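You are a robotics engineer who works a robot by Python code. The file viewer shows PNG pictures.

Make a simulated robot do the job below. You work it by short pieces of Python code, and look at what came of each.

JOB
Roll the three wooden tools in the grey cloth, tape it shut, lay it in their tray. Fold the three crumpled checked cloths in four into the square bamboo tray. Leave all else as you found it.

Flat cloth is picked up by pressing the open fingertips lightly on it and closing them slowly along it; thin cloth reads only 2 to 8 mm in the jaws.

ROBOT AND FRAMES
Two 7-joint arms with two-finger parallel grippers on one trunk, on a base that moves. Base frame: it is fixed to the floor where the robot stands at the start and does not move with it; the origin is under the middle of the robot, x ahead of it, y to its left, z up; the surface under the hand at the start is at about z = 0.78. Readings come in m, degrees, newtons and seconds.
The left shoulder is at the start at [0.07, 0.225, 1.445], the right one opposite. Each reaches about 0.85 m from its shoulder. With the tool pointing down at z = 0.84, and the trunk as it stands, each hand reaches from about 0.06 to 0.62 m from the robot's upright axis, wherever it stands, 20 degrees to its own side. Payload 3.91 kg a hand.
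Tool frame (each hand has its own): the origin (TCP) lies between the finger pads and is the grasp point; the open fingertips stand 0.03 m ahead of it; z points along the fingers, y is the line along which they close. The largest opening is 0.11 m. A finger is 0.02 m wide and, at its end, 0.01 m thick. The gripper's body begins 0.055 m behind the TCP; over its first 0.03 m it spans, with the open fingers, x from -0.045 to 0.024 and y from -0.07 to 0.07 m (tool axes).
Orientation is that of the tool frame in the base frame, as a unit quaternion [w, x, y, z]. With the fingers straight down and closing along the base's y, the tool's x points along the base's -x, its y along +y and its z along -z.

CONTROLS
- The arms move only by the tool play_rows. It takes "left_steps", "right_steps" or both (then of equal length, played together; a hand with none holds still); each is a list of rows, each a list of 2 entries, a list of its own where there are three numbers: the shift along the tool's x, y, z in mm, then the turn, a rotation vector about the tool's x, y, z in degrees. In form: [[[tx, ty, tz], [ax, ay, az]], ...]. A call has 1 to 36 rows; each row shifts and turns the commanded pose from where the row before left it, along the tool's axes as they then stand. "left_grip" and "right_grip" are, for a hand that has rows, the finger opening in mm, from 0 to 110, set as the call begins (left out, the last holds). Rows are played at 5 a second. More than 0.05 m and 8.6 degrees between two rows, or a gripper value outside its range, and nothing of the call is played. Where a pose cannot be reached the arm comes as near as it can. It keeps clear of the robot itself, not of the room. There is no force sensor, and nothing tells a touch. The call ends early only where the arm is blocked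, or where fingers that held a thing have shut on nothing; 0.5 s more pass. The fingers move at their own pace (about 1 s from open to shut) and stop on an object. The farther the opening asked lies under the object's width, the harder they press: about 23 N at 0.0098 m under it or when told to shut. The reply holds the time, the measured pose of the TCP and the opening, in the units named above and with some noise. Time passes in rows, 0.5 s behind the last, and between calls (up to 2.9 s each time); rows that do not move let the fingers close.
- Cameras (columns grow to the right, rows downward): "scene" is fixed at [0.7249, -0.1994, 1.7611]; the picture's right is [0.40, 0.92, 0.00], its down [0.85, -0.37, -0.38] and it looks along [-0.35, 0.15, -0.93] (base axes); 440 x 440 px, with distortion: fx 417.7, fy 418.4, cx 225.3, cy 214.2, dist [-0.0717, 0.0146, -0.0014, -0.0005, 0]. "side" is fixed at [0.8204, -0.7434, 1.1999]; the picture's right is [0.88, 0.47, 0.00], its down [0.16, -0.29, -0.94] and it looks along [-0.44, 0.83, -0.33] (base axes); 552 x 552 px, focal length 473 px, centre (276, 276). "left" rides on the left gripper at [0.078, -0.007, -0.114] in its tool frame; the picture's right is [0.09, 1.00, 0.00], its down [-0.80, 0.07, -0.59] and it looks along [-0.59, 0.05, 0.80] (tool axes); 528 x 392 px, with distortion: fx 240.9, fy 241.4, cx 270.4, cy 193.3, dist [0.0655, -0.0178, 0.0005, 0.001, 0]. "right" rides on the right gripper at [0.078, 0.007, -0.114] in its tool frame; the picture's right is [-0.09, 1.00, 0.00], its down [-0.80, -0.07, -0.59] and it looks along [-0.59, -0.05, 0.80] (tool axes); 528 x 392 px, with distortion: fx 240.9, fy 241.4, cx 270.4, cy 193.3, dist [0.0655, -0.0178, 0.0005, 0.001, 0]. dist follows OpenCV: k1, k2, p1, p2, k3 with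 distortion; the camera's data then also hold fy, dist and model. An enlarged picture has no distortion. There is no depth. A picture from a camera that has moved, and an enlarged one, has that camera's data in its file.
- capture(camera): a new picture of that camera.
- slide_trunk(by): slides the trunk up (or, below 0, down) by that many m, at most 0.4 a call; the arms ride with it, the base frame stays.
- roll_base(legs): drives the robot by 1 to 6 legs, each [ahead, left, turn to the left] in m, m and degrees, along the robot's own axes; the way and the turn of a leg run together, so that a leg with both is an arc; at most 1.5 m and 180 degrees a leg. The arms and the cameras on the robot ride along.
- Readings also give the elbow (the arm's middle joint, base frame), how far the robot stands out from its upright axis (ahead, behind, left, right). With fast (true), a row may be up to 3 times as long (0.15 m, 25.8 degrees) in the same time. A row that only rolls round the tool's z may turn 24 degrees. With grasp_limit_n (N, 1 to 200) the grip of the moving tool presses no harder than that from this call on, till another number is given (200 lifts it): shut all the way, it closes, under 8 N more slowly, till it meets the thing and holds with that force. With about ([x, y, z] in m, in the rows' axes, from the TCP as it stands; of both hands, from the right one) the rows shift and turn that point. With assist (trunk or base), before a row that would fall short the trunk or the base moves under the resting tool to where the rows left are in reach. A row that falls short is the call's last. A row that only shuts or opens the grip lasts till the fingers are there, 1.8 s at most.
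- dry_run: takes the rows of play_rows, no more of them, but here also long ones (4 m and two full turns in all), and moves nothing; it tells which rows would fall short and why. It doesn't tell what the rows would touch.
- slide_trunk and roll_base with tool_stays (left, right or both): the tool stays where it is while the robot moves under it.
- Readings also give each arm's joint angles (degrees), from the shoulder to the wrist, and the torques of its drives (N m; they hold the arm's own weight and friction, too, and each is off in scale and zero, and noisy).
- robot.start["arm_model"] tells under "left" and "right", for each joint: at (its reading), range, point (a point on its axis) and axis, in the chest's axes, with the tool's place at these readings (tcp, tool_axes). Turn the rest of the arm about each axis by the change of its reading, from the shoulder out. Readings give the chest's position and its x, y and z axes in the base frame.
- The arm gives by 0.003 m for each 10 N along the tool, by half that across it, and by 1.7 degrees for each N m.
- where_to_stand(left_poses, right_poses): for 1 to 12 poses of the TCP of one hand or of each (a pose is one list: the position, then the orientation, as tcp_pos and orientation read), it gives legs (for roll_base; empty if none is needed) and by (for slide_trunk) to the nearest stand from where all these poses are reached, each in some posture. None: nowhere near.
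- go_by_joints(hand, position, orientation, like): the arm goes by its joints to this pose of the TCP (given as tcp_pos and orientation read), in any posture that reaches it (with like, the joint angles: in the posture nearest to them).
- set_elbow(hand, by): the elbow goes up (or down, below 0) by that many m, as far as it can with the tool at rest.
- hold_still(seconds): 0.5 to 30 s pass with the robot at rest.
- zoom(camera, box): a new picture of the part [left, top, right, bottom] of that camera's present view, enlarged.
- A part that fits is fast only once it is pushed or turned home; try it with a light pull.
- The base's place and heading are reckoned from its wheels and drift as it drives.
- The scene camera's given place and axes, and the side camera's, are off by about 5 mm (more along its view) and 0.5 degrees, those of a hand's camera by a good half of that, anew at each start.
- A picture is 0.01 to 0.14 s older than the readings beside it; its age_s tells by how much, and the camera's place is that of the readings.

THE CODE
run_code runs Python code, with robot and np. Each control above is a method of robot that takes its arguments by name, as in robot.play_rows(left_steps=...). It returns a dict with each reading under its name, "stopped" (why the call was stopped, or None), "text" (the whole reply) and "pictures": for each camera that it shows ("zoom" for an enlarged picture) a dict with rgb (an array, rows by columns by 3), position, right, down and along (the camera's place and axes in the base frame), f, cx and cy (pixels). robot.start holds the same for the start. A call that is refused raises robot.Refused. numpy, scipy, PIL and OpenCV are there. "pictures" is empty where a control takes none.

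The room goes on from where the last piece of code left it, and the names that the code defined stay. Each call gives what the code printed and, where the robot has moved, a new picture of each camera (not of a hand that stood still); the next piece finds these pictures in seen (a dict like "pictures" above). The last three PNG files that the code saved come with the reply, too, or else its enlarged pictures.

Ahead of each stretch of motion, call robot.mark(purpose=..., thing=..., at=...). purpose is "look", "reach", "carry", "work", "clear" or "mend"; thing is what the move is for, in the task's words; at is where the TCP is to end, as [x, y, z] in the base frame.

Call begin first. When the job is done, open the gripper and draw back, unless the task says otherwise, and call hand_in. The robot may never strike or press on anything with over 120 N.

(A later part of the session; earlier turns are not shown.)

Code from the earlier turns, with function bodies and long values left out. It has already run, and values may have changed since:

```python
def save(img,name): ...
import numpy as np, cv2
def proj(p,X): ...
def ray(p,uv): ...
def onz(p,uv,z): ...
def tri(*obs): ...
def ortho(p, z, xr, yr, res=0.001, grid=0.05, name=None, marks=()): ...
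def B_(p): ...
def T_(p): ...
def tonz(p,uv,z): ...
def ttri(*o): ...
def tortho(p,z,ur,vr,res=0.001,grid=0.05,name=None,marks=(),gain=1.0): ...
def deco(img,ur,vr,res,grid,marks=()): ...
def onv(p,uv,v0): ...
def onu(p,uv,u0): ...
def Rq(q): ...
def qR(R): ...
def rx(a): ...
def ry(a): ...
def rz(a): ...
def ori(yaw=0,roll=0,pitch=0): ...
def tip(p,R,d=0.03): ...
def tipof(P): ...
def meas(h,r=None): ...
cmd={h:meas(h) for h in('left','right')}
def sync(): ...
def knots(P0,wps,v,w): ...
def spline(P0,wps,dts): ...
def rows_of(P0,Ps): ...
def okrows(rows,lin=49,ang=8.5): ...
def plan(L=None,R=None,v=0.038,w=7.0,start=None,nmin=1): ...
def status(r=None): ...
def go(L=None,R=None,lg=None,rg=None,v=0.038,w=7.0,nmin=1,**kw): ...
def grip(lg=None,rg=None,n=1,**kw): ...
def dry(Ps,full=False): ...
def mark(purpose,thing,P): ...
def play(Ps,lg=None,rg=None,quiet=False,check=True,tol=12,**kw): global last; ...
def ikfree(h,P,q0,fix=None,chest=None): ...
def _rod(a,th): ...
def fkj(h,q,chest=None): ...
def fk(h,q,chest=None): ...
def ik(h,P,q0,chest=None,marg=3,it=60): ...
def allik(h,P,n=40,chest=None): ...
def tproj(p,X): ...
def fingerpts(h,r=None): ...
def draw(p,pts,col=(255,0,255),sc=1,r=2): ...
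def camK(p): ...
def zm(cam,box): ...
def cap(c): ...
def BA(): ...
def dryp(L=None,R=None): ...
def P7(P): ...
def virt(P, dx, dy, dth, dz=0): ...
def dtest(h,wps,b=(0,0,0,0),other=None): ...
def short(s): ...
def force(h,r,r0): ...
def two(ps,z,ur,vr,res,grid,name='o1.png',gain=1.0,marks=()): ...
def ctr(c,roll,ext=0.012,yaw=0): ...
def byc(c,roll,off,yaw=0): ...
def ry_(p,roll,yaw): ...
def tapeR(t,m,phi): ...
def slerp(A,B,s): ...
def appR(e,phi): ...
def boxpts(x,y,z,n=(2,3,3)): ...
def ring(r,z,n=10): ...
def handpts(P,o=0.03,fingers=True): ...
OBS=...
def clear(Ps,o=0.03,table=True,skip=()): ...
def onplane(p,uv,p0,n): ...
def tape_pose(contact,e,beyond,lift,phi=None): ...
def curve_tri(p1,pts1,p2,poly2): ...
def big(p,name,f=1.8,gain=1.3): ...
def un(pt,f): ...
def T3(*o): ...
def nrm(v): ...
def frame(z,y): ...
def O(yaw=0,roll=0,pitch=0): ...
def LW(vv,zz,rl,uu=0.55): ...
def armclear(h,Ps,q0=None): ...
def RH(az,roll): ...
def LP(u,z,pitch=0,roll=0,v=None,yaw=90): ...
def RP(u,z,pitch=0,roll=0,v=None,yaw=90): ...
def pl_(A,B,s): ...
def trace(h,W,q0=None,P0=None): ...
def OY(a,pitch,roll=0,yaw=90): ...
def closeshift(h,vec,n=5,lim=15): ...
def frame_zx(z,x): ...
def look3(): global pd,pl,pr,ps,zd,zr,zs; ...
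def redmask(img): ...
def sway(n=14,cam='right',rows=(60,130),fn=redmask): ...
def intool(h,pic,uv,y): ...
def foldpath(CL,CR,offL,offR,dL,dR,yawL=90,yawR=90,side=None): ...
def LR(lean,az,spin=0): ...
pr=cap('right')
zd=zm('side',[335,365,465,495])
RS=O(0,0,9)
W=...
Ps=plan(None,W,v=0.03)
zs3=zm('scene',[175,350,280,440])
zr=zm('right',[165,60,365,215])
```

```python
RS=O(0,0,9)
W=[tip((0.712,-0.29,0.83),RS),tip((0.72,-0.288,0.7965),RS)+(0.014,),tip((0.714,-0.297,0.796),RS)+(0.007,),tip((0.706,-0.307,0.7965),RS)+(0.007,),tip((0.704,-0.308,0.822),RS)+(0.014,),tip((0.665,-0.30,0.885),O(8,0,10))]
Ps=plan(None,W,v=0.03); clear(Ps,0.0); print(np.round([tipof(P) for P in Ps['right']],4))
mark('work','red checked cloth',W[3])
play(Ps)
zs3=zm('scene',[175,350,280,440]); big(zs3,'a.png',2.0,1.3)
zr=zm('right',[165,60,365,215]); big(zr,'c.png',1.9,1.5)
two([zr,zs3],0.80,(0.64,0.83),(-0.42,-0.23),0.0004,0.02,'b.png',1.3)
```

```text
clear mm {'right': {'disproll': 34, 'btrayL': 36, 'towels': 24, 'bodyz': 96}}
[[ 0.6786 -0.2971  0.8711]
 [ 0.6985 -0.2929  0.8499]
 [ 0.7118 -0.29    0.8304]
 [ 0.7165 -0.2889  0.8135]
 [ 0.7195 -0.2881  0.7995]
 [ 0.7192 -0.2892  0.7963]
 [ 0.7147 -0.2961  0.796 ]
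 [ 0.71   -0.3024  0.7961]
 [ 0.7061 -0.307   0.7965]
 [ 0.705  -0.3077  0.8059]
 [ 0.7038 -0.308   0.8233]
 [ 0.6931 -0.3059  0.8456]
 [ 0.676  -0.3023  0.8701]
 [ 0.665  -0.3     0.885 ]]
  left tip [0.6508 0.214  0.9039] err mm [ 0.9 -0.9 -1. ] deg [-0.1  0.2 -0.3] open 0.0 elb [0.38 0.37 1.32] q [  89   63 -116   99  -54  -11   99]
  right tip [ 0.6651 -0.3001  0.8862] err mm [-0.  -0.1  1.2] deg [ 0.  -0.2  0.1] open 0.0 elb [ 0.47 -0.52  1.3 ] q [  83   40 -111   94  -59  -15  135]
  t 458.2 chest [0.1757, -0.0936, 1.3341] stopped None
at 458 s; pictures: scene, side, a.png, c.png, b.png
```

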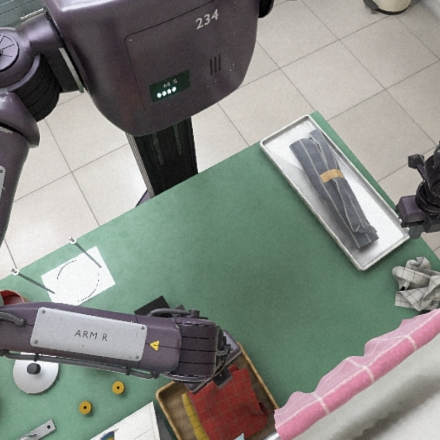

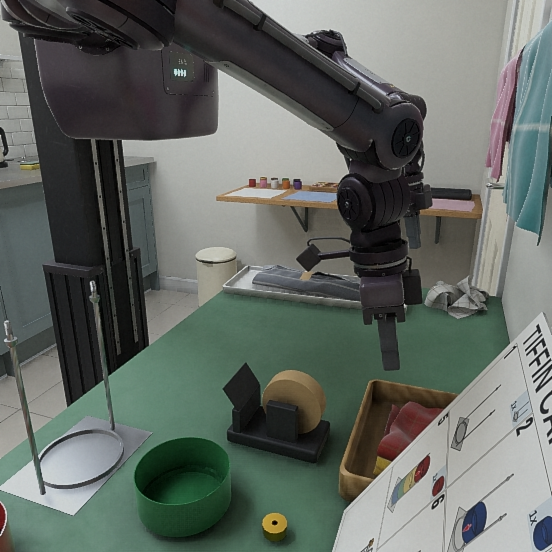

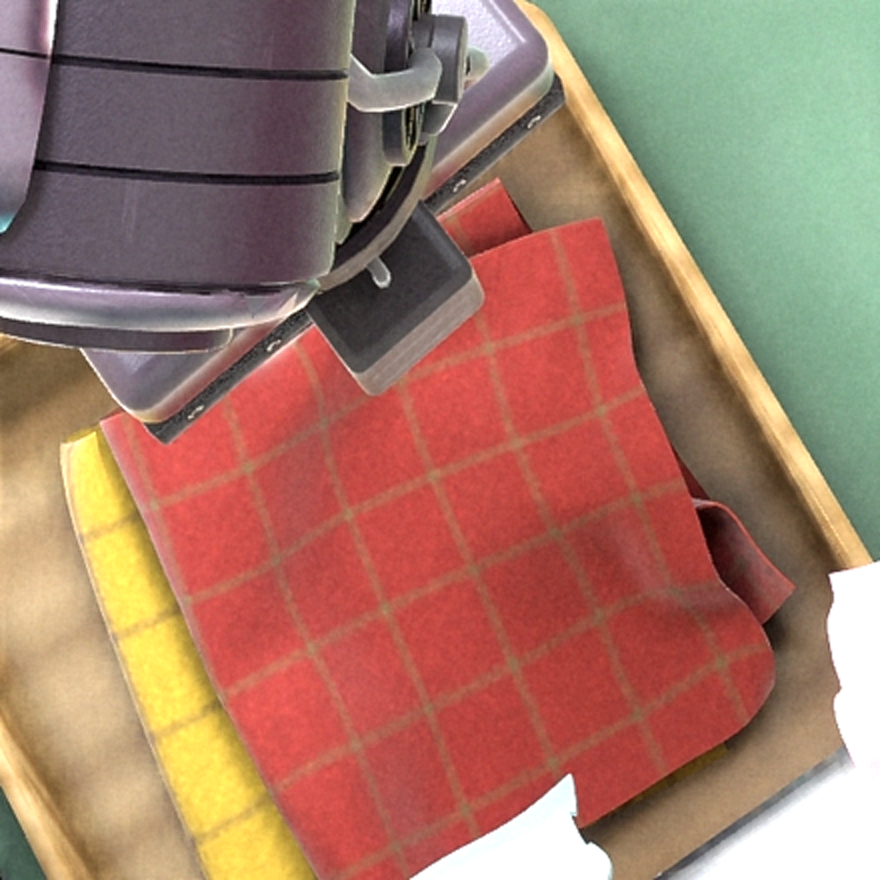

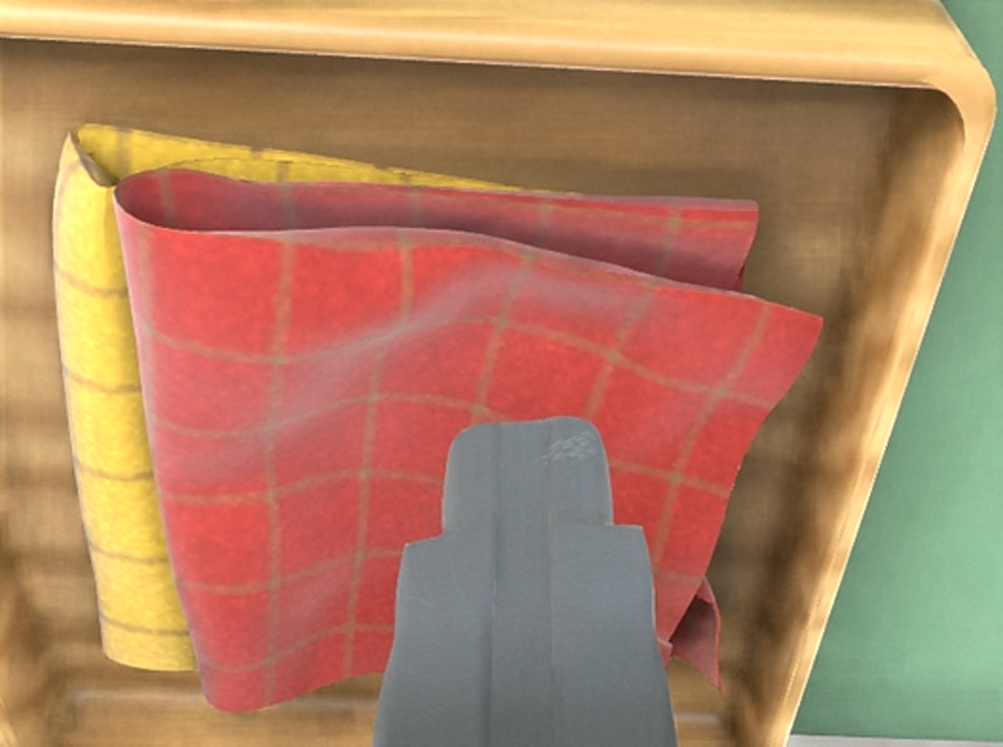

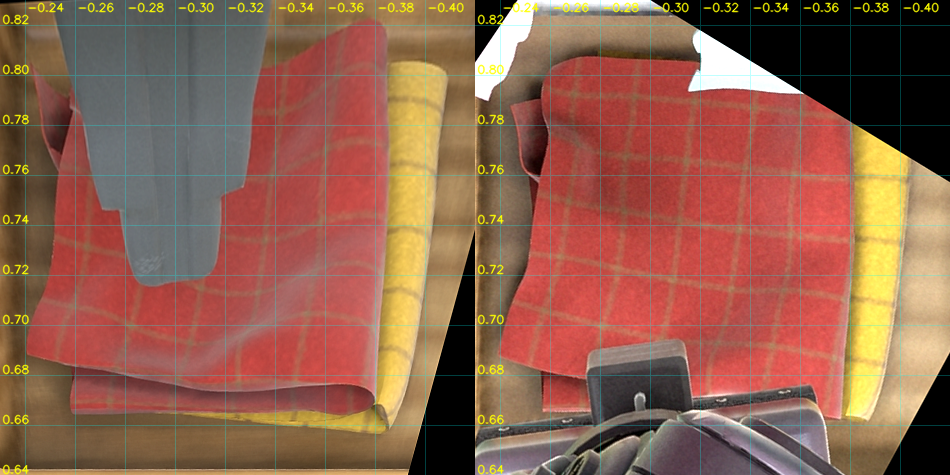

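```python
zl=zm('left',[225,85,395,215]); big(zl,'a.png',1.9,1.0)
zd=zm('side',[415,262,495,328]); big(zd,'b.png',1.8,1.3)
zs=zm('scene',[380,245,440,320]); big(zs,'c.png',1.8,1.0)
```

```text
at 458 s; pictures: a.png, b.png, c.png
```

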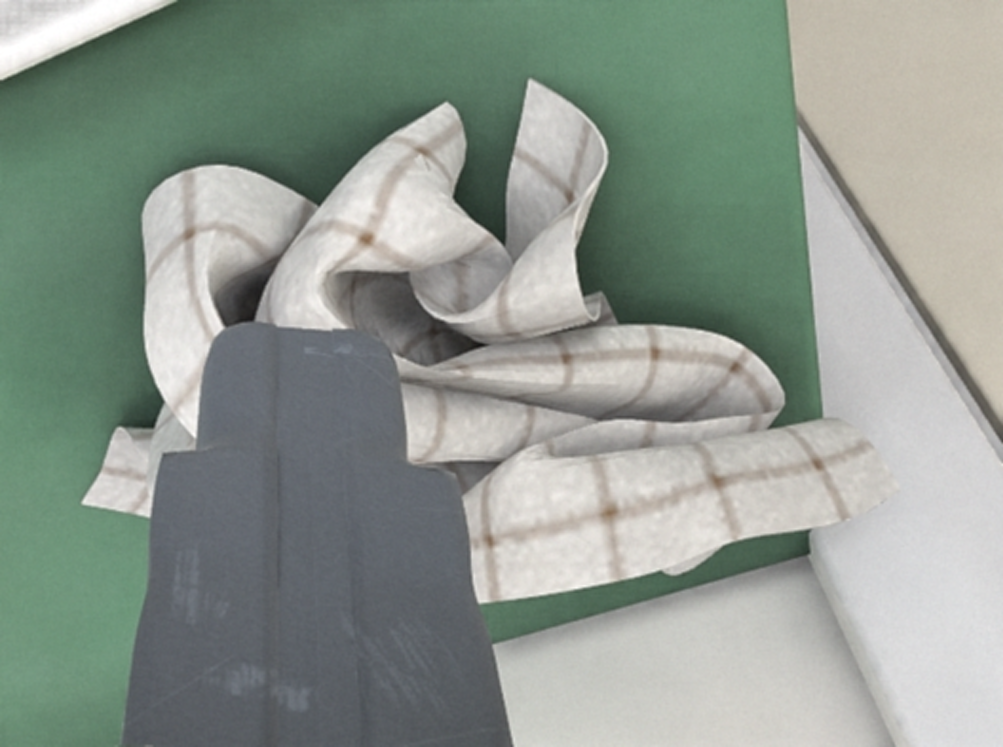

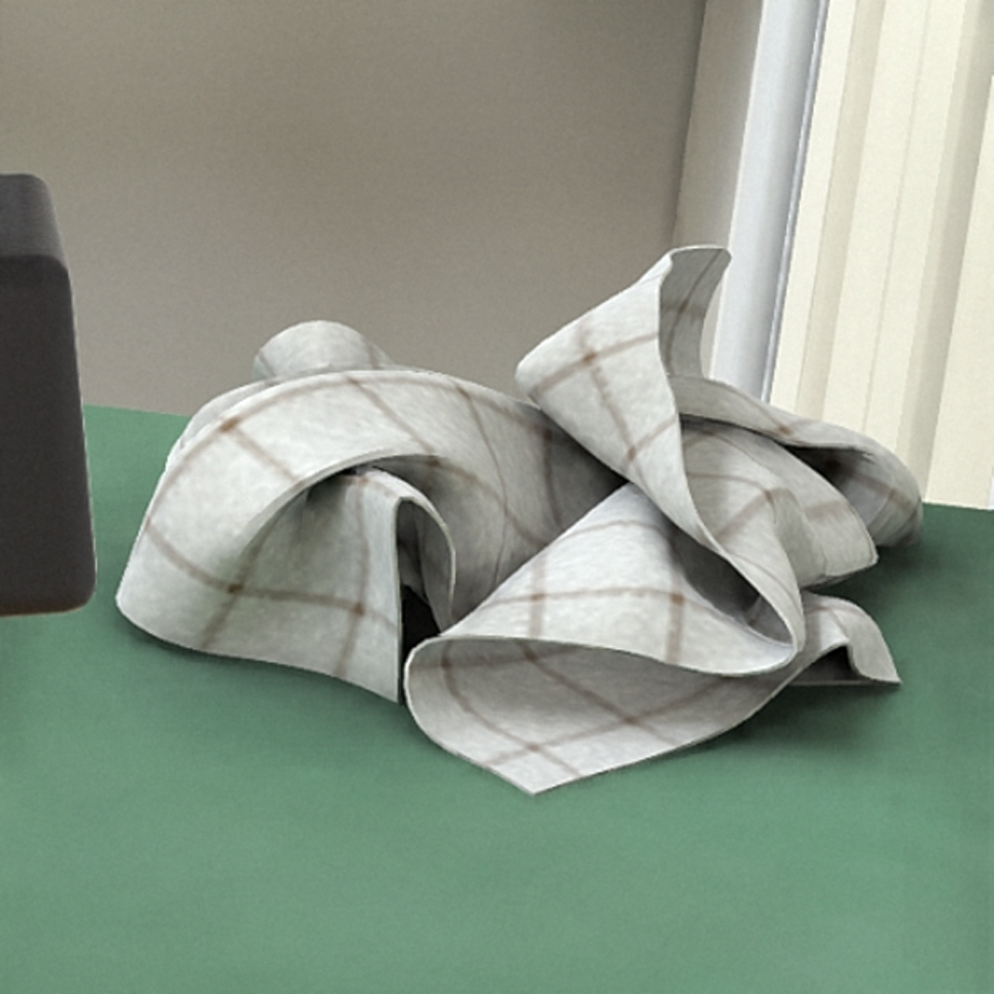

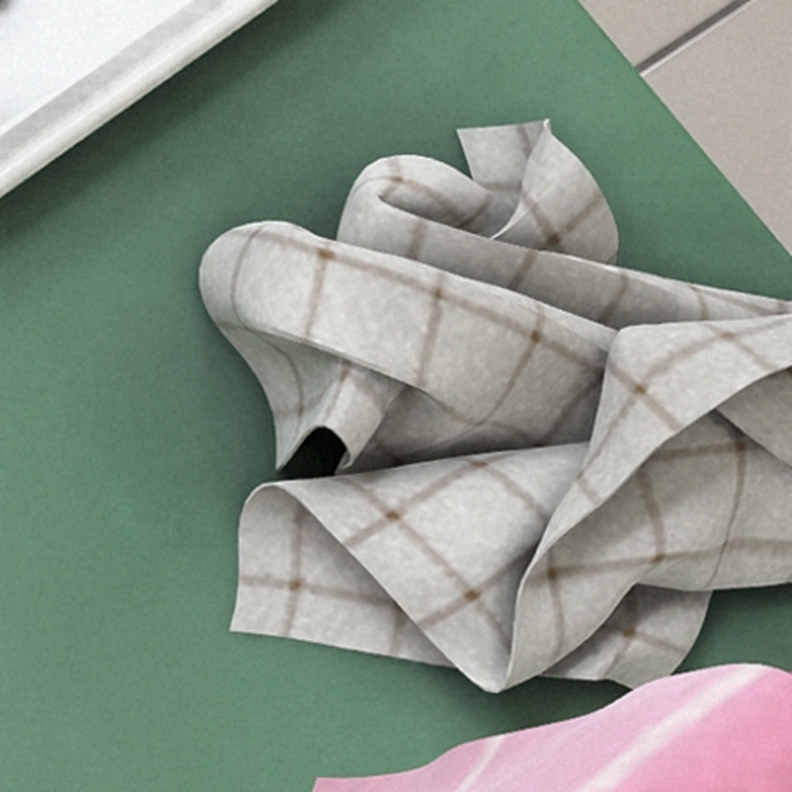

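```python
zl2=zm('left',[300,135,390,205]); big(zl2,'a.png',1.9,1.0)
zd2=zm('side',[452,272,492,312]); big(zd2,'b.png',1.6,1.3)
print('D',T3((zl,(901,488),1.9),(zd,(728,250),1.8)))
print('D alt',T3((zl,(901,488),1.9),(zd,(672,252),1.8)))
print('B',T3((zl,(531,80),1.9),(zs,(458,130),1.8)))
print('g',T3((zl,(610,512),1.9),(zs,(643,388),1.8),(zd,(590,355),1.8)))
print('g2',T3((zl,(715,482),1.9),(zs,(725,333),1.8)))
for q in ((850,520),(740,537),(612,583),(490,602)):
    print(q,curve_tri(zl,[un(q,1.9)],zd,[un(x,1.8) for x in ((728,250),(672,252),(660,300),(662,350),(680,420),(688,490),(720,550))]))
```

```text
D (array([0.7822, 0.3052, 0.8246]), [0.8, 0.8])
D alt (array([0.7745, 0.3028, 0.8267]), [2.8, 2.8])
B (array([0.6914, 0.2554, 0.781 ]), [0.1, 0.1])
g (array([0.7596, 0.2396, 0.8219]), [9.5, 10.4, 2.3])
g2 (array([0.7614, 0.2624, 0.8198]), [8.6, 8.6])
(447.13157894736844, 273.44736842105266) [0.7812 0.2932 0.829 ] [0.0, 0.0]
(850, 520) [[0.7812 0.2932 0.829 ]]
(389.2368421052632, 282.39473684210526) [0.771  0.2706 0.8342] [0.0, 0.0]
(740, 537) [[0.771  0.2706 0.8342]]
(321.8684210526316, 306.60526315789474) [0.7691 0.2443 0.8382] [0.0, 0.0]
(612, 583) [[0.7691 0.2443 0.8382]]
(257.65789473684214, 316.60526315789474) [0.7687 0.2199 0.8346] [0.0, 0.0]
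(490, 602) [[0.7687 0.2199 0.8346]]
at 458 s; pictures: a.png, b.png
```

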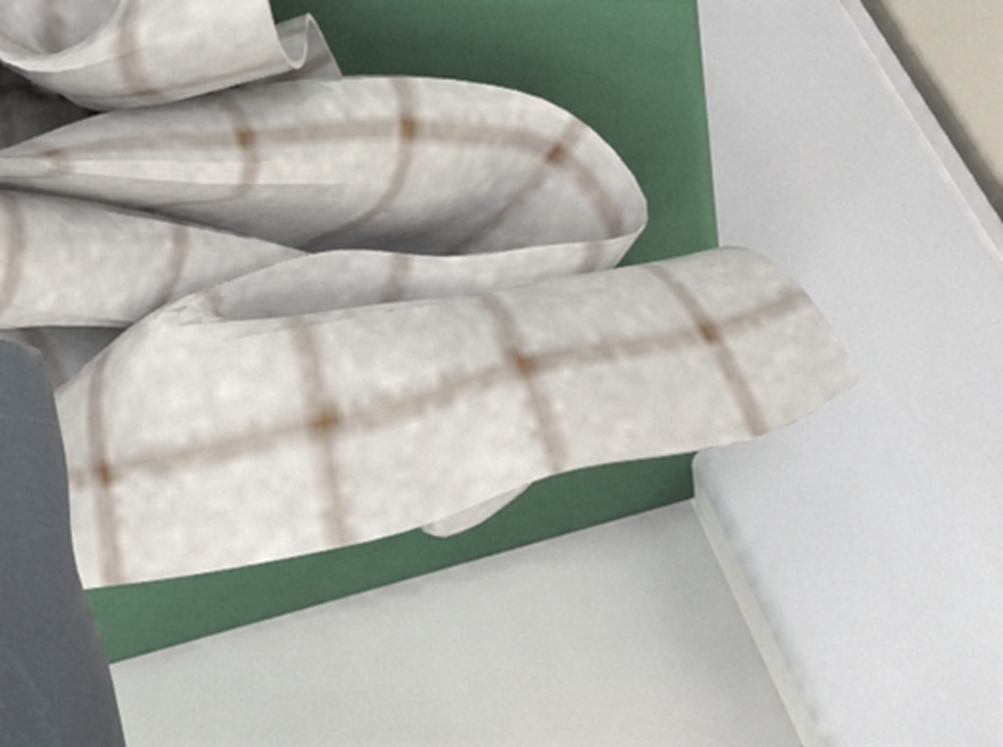

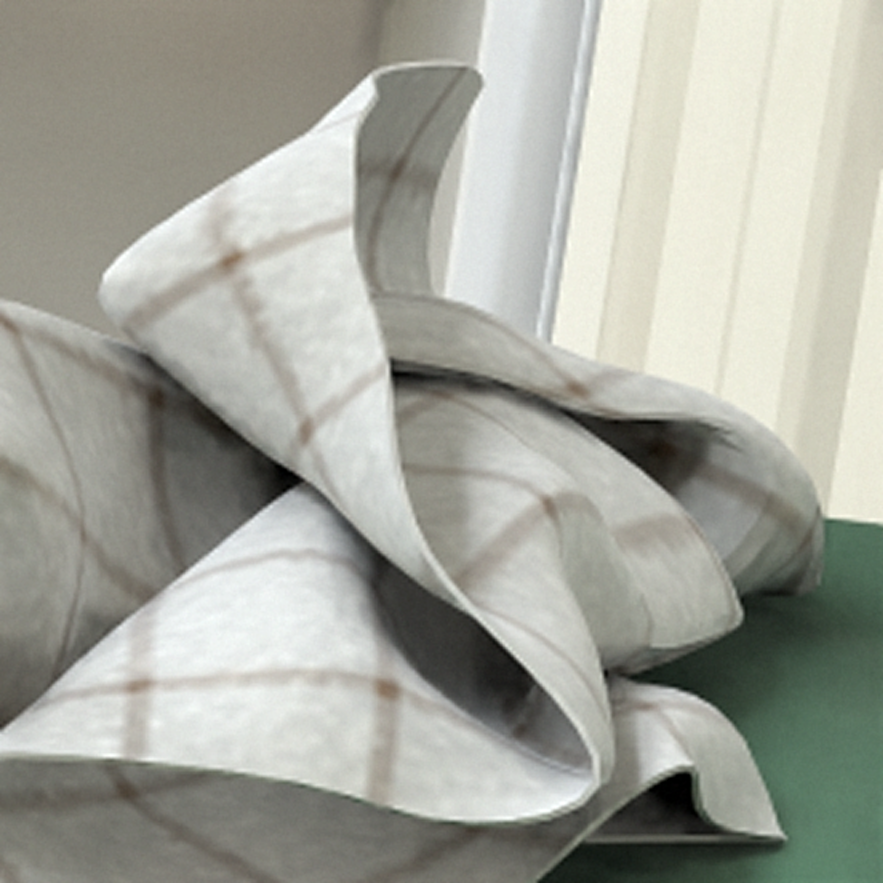

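```python
print(OBS['towels'],OBS['wall'])
print('g',T3((zl,(487,540),1.9),(zs,(643,388),1.8),(zd,(590,355),1.8)))
print('g2',T3((zl,(610,512),1.9),(zs,(725,333),1.8)))
print('e',T3((zl,(490,602),1.9),(zs,(667,437),1.8)))
print('e2',T3((zl,(612,583),1.9),(zs,(757,381),1.8)))
# near corner B
zl3=zm('left',[285,90,345,155]); big(zl3,'a.png',1.9,1.0)
zs4=zm('scene',[405,250,440,280]); big(zs4,'b.png',1.9,1.1)
```

```text
((0.755, 0.845), (-0.8, 0.35), (1.105, 1.35)) ((0.845, 1.0), (-1, 1), (0, 2))
g (array([0.7571, 0.2234, 0.8291]), [0.5, 0.4, 0.3])
g2 (array([0.7574, 0.2474, 0.8301]), [0.3, 0.3])
e (array([0.7683, 0.2191, 0.834 ]), [1.0, 1.0])
e2 (array([0.769 , 0.2432, 0.8371]), [1.4, 1.4])
at 458 s; pictures: a.png, b.png
```

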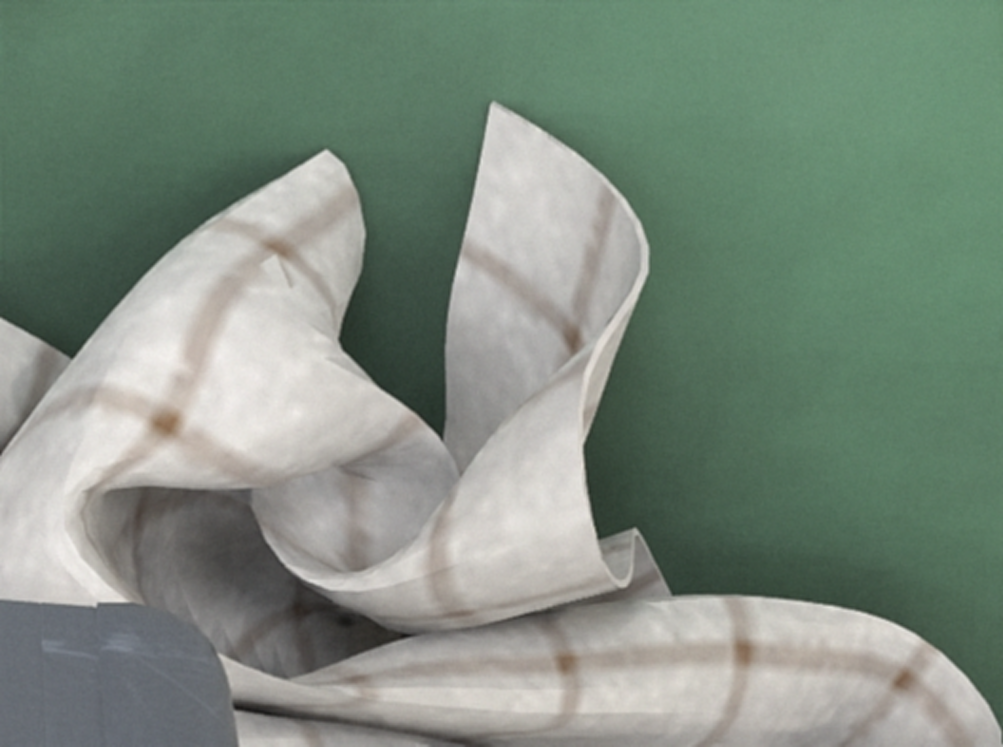

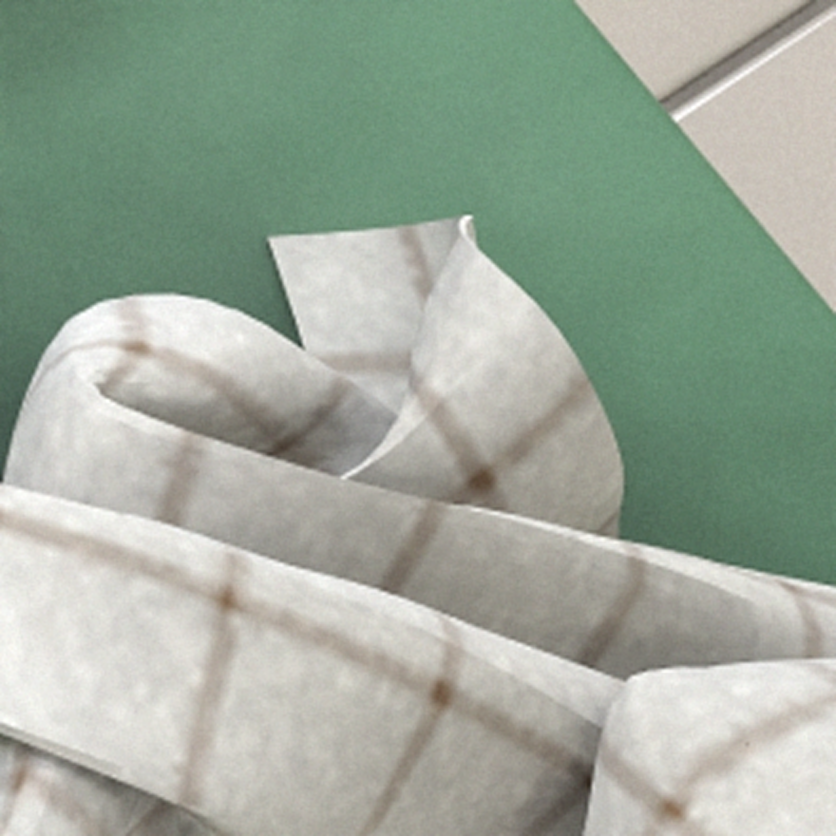

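```python
print('D',T3((zl2,(857,380),1.9),(zd2,(480,73),1.6)))
for q in ((708,330),(520,365)): print(q,T3((zl2,q,1.9),(zd2,(398,170),1.6)))
print('line end on edge2',T3((zl2,(805,293),1.9),(zd2,(440,175),1.6)))
print('line end on edge1',T3((zl2,(763,432),1.9),(zd2,(465,70),1.6)),T3((zl2,(763,432),1.9),(zd2,(400,64),1.6)))
curve_tri(zl2,[un(q,1.9) for q in ((830,335),(805,293),(770,258))],zd2,[un(x,1.6) for x in ((480,73),(465,120),(440,165),(430,220),(433,290))]);
curve_tri(zl2,[un(q,1.9) for q in ((810,412),(763,432),(690,455),(560,472))],zd2,[un(x,1.6) for x in ((480,73),(455,63),(400,64),(372,72),(376,100),(358,130),(355,200),(362,270))]);
```

```text
D (array([0.7826, 0.3047, 0.8244]), [0.7, 0.7])
(708, 330) (array([0.7753, 0.2911, 0.8172]), [0.4, 0.4])
(520, 365) (array([0.7721, 0.2708, 0.8215]), [3.6, 3.6])
line end on edge2 (array([0.7799, 0.3034, 0.8125]), [1.1, 1.1])
line end on edge1 (array([0.7807, 0.2928, 0.8289]), [0.1, 0.1]) (array([0.7754, 0.2914, 0.8309]), [1.9, 1.9])
(436.60526315789474, 176.07894736842107) [0.7813 0.304  0.8171] [0.0, 0.0]
(423.44736842105266, 153.97368421052633) [0.7803 0.3035 0.8108] [0.0, 0.0]
(405.0263157894737, 135.55263157894737) [0.7811 0.3021 0.803 ] [0.0, 0.0]
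(426.0789473684211, 216.60526315789474) [0.7811 0.2983 0.8275] [0.0, 0.0]
(401.3421052631579, 227.13157894736844) [0.7796 0.2925 0.8297] [0.0, 0.0]
(362.92105263157896, 239.23684210526318) [0.7771 0.2841 0.8322] [0.0, 0.0]
(294.5, 248.1842105263158) [0.7706 0.2699 0.8351] [0.0, 0.0]
at 458 s; pictures: none, as the robot has not moved
```

```python
zt=zm('side',[470,20,552,240]); big(zt,'a.png',1.0,1.5)
pd=cap('side')
for u0 in (0.755,0.77,0.79): print(u0,onu(pd,(487,168),u0),onu(pd,(500,70),u0))
def OW(pitch,roll,az): return rz(az)@O(-90,roll,pitch)
for pt,rl,az in ((15,0,-15),(12,0,-15),(15,10,-15),(18,15,-15),(8,0,-15)):
    R=OW(pt,rl,az); G=tip((0.777,0.293,0.812),R)
    W=[tip(tipof(G)-0.05*R[:,2],R),G]
    print(pt,rl,dtest('left',W)); Ps=plan(W,None); clear(Ps,0.034); armclear('left',Ps['left'])
```

```text
0.755 [ 0.755  -0.078   1.1163] [ 0.755  -0.0457  1.251 ]
0.77 [0.77   0.1766 1.0887] [0.77   0.2195 1.2677]
0.79 [0.79   0.5159 1.0519] [0.79  0.573 1.29 ]
15 0 ok
clear mm {'left': {'wall': 18, 'towels': 0, 'bodyz': 96}}
left forearm clear mm {'towels': -4} q end [  77.   37. -131.   45.  -29.   21.   13.] 0.0
12 0 ok
clear mm {'left': {'wall': 13, 'towels': 0, 'bodyz': 101}}
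left forearm clear mm {'towels': -16} q end [  77.   33. -132.   40.  -33.   24.   13.] 0.1
15 10 ok
clear mm {'left': {'wall': 22, 'towels': 6, 'bodyz': 91}}
left forearm clear mm {'towels': 8} q end [  80.   36. -132.   53.  -32.    6.   14.] 0.0
18 15 ok
clear mm {'left': {'wall': 30, 'towels': 28, 'bodyz': 83}}
left forearm clear mm {'towels': 28} q end [  81.   38. -134.   58.  -29.   -3.   15.] 0.0
8 0 ok
clear mm {'left': {'wall': 6, 'towels': 0, 'bodyz': 106}}
left forearm clear mm {'towels': -32} q end [  75.   28. -135.   32.  -36.   31.   13.] 0.1
at 458 s; pictures: scene, side, a.png
```

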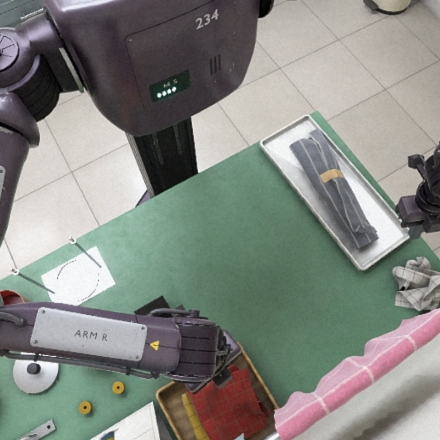

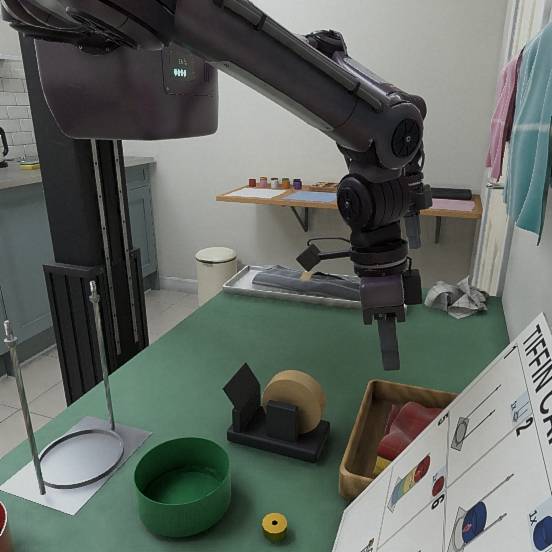

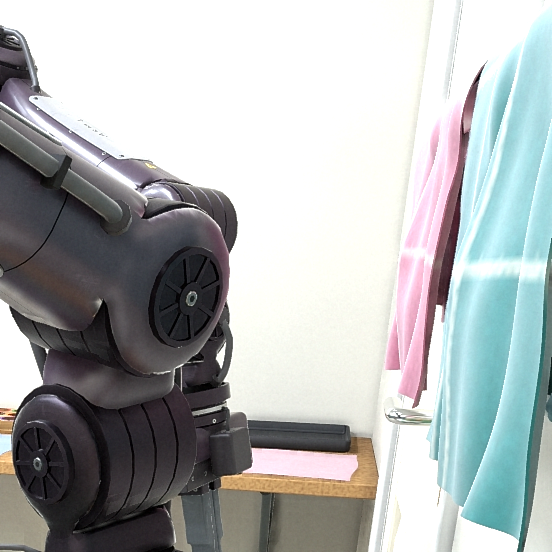

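```python
RD=OW(16,-2,-15); GD=tip((0.7775,0.2925,0.8115),RD)
Lw=[tip((0.715,0.262,0.895),slerp(cmd['left'][1],RD,0.6)),tip(tipof(GD)-0.042*RD[:,2],RD)]
Rw=[tip((0.60,-0.255,0.935),slerp(cmd['right'][1],RH(75,60),0.45)),tip((0.505,-0.225,0.97),RH(75,60))]
print(dtest('left',Lw,other=Rw))
Ps=plan(Lw,Rw); clear(Ps,0.034); print(len(Ps['left'])); armclear('left',Ps['left']); armclear('right',Ps['right'])
```

```text
ok
clear mm {'left': {'wall': 29, 'towels': 0, 'bodyz': 133}, 'right': {'bodyz': 163}}
15
left forearm clear mm {'towels': 1} q end [  85.   44. -131.   56.  -32.   19.   12.] 0.0
right forearm clear mm {'towels': 77} q end [  76.   80. -124.  124.   -5.   16.   45.] 0.0
at 458 s; pictures: scene, side
```

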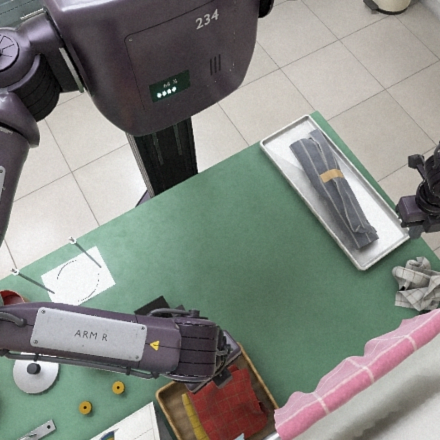

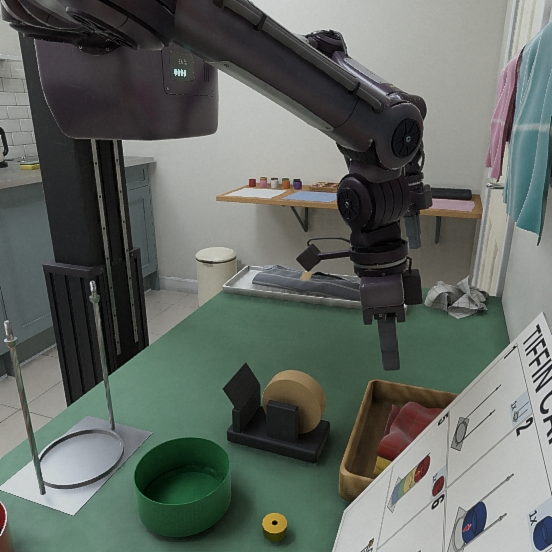

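```python
for q in ((695,500),(693,455),(720,450),(717,245),(110,662)): print(q,tonz(zl2,un(q,1.9),0.78))
pl=cap('left'); big(pl,'a.png',1.8,0.9)
X=handpts(GD,0.034); i=np.argsort(-X[:,0])[:6]; print(np.round(X[i],3))
```

```text
(695, 500) [0.847  0.2962 0.78  ]
(693, 455) [0.8375 0.2966 0.78  ]
(720, 450) [0.8381 0.3002 0.78  ]
(717, 245) [0.7995 0.3022 0.78  ]
(110, 662) [0.8466 0.2115 0.78  ]
[[0.827 0.308 0.912]
 [0.819 0.311 0.94 ]
 [0.815 0.261 0.913]
 [0.807 0.264 0.942]
 [0.806 0.298 0.842]
 [0.806 0.316 0.936]]
at 458 s; pictures: a.png
```

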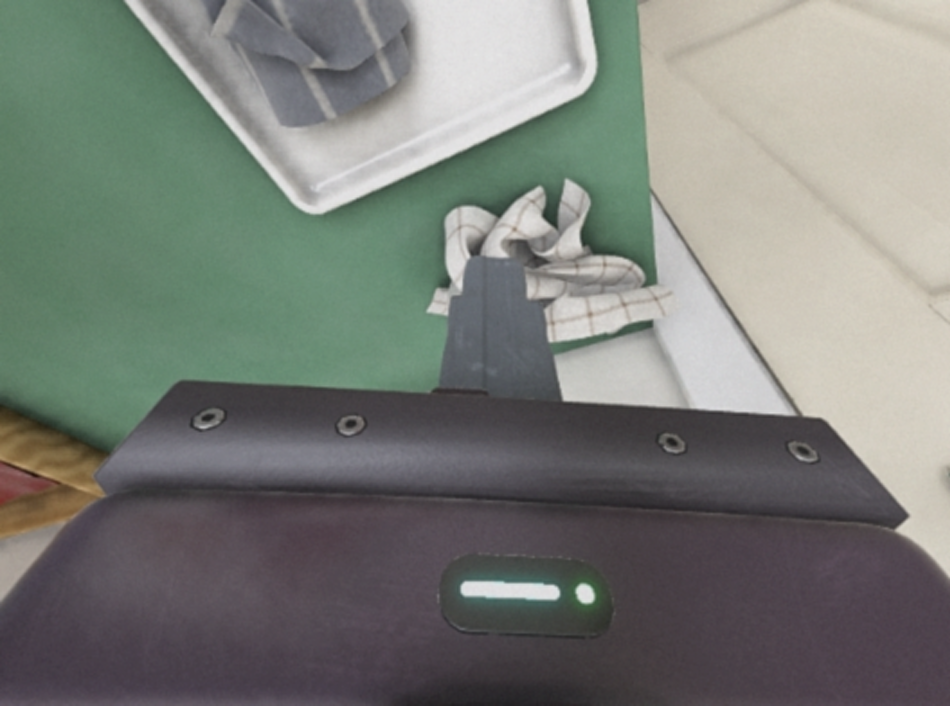

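```python
OBS['frame']=((0.835,0.9),(0.294,0.42),(0,2))
RD=OW(18,-2,-15); GD=tip((0.7775,0.2925,0.8115),RD)
Lw=[tip((0.712,0.262,0.893),slerp(cmd['left'][1],RD,0.6)),tip(tipof(GD)-0.04*RD[:,2],RD)]
Ps=plan(Lw,Rw); clear(Ps,0.034); clear({'left':[GD]},0.034); armclear('left',Ps['left'])
mark('reach','white checked cloth',GD)
play(Ps,lg=34,rg=40,grasp_limit_n=25)
zl=zm('left',[190,80,370,220]); big(zl,'a.png',1.9,1.0)
zd=zm('side',[425,255,505,325]); big(zd,'b.png',1.8,1.3)
```

```text
clear mm {'left': {'wall': 33, 'towels': 4, 'frame': 23, 'bodyz': 128}, 'right': {'bodyz': 163}}
clear mm {'left': {'wall': 21, 'towels': 4, 'frame': 11, 'bodyz': 90}}
left forearm clear mm {'towels': 10} q end [  85.   46. -131.   58.  -29.   18.   12.] 0.0
  left tip [0.7668 0.2956 0.8486] err mm [ 1.  -1.5 -0.8] deg [0.2 0.2 0.3] open 33.8 elb [0.44 0.32 1.29] q [  81   47 -123   58  -34   15    8]
  right tip [ 0.5048 -0.2243  0.9707] err mm [-0.2  0.7  0.6] deg [ 0.1 -0.2  0.2] open 39.9 elb [ 0.29 -0.64  1.31] q [  73   81 -122  124   -6   16   44]
  t 462.2 chest [0.1747, -0.0945, 1.335] stopped None
at 462 s; pictures: scene, right, left, side, a.png, b.png
```

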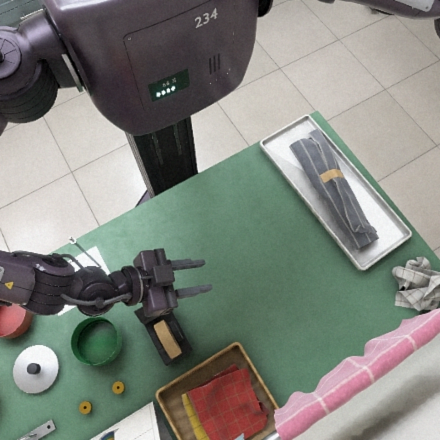

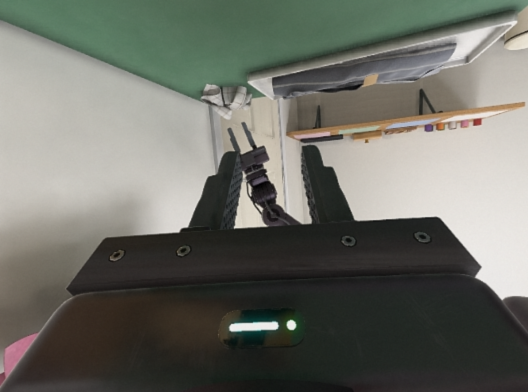

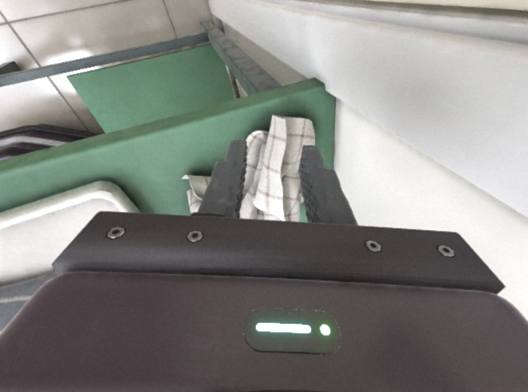

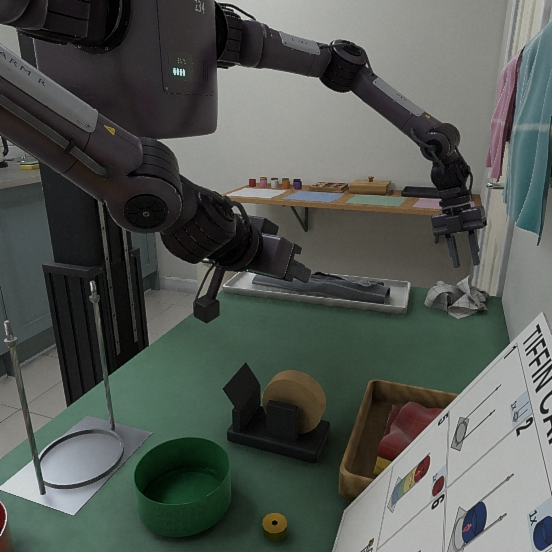

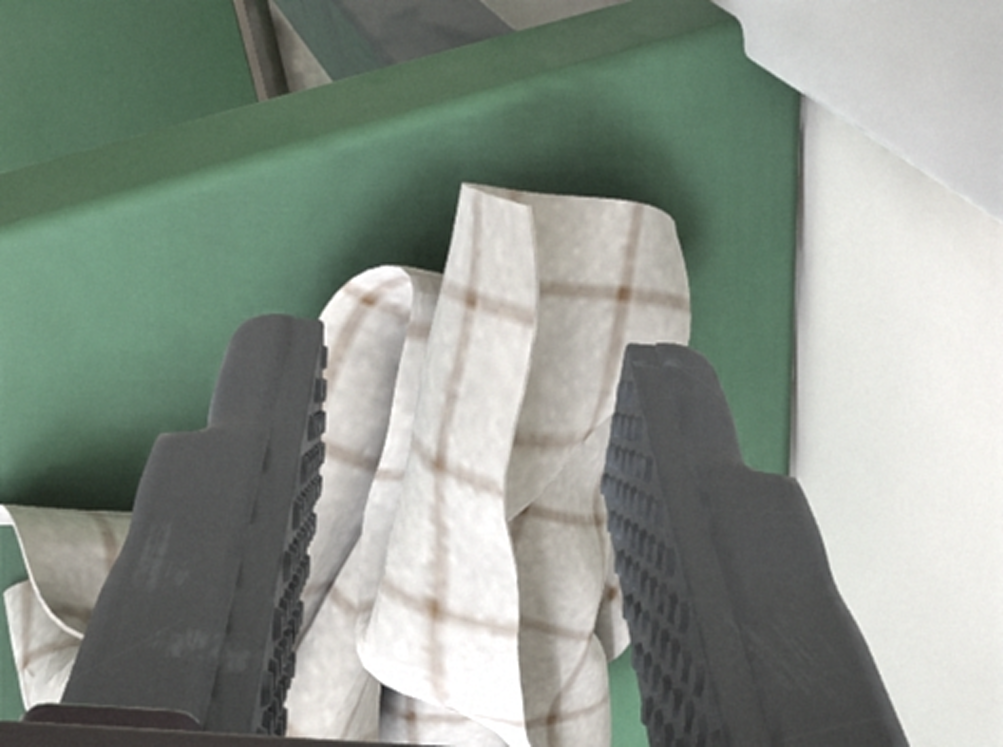

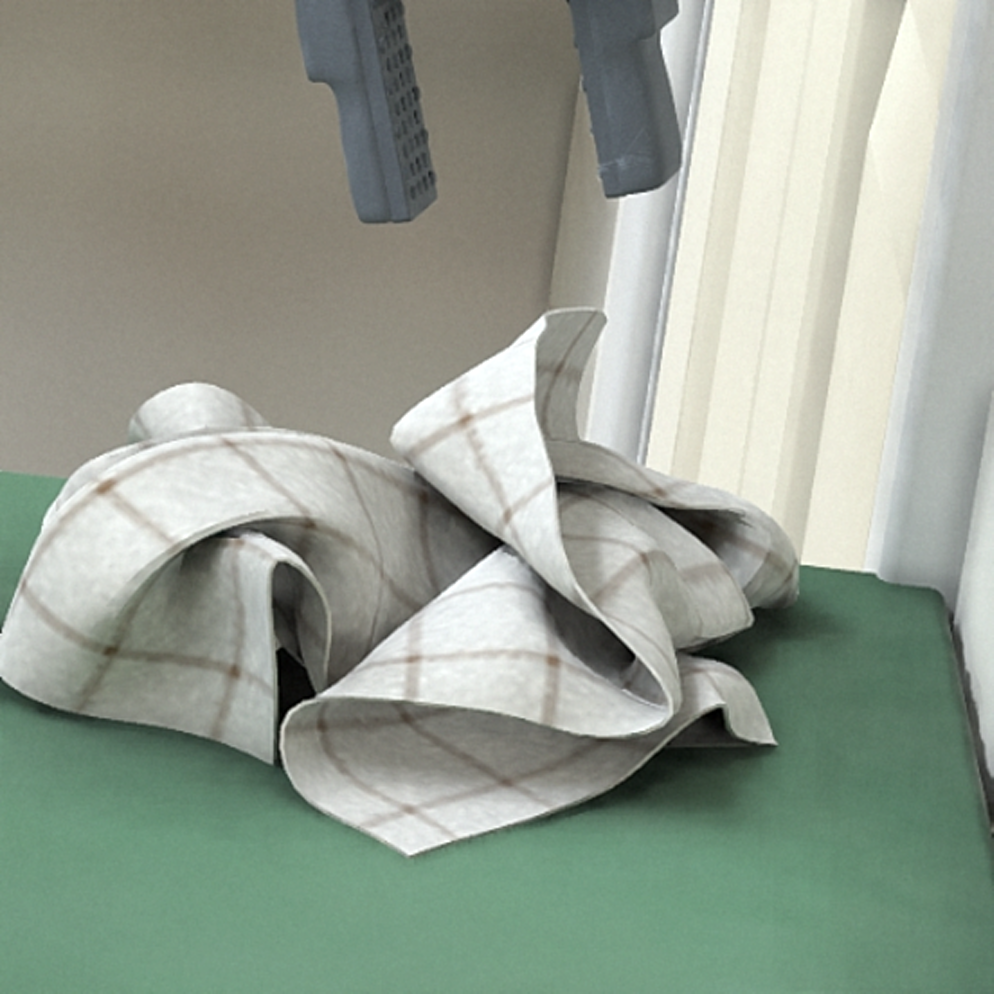

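```python
print('D',T3((zl,(531,207),1.9),(zd2,(480,73),1.6),(zl2,(857,380),1.9)))
print('g',T3((zl,(472,300),1.9),(zd2,(398,170),1.6),(zl2,(708,330),1.9)))
print('e',T3((zl,(535,320),1.9),(zl2,(763,432),1.9)))
print('g2',T3((zl,(437,465),1.9),(zl2,(520,365),1.9)))
print('bend',T3((zl,(463,184),1.9),(zl2,(755,250),1.9)))
print('low sheet',T3((zl,(624,293),1.9),(zd2,(577,390),1.6)))
Rm=RD; c=tipof(GD)
for nm,p in (('D',(0.7826,0.3047,0.8244)),('e',(0.7796,0.2925,0.8297)),('g',(0.7753,0.2911,0.8172)),('e2',(0.7771,0.2841,0.8322))): print(nm,np.round(Rm.T@(np.array(p)-c)*1000,1))
```

```text
D (array([0.7836, 0.3056, 0.8238]), [1.1, 0.9, 1.2])
g (array([0.7758, 0.2914, 0.817 ]), [0.6, 0.5, 0.7])
e (array([0.7815, 0.2927, 0.8284]), [0.4, 0.4])
g2 (array([0.7658, 0.2696, 0.8226]), [0.1, 0.1])
bend (array([0.7816, 0.301 , 0.8007]), [0.2, 0.2])
low sheet (array([0.7998, 0.2768, 0.802 ]), [4.9, 4.9])
D [ 12.6   5.8 -12.1]
e [ -0.1   7.6 -16.7]
g [-2.1  0.1 -5.9]
e2 [ -8.9   8.  -18.8]
at 462 s; pictures: none, as the robot has not moved
```

```python
c=tipof(GD)+RD@np.array([0.002,0.002,0.002]); GD=tip(c,RD); clear({'left':[GD]},0.028)
mark('reach','white checked cloth',GD)
go([tip(c-0.018*RD[:,2],RD),GD+(0.014,)],None,lg=28,v=0.02,quiet=True)
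grip(lg=0)
zl=zm('left',[200,80,350,215]); big(zl,'a.png',1.9,1.0)
zd=zm('side',[425,255,505,325]); big(zd,'b.png',1.8,1.3)
```

```text
clear mm {'left': {'wall': 18, 'towels': 3, 'frame': 8, 'bodyz': 88}}
  left tip [0.7807 0.2934 0.8101] err mm [ 0.5 -0.4  0. ] deg [ 0.2  0.3 -0.3] open 1.9 elb [0.46 0.29 1.26] q [  74   40 -122   45  -30   20    7]
  right tip [ 0.5046 -0.2245  0.9707] err mm [-0.3  0.5  0.6] deg [ 0.1 -0.2  0.2] open 39.9 elb [ 0.29 -0.64  1.31] q [  73   81 -122  125   -6   16   44]
  t 465.0 chest [0.1748, -0.0946, 1.335] stopped None
at 465 s; pictures: scene, left, side, a.png, b.png
```

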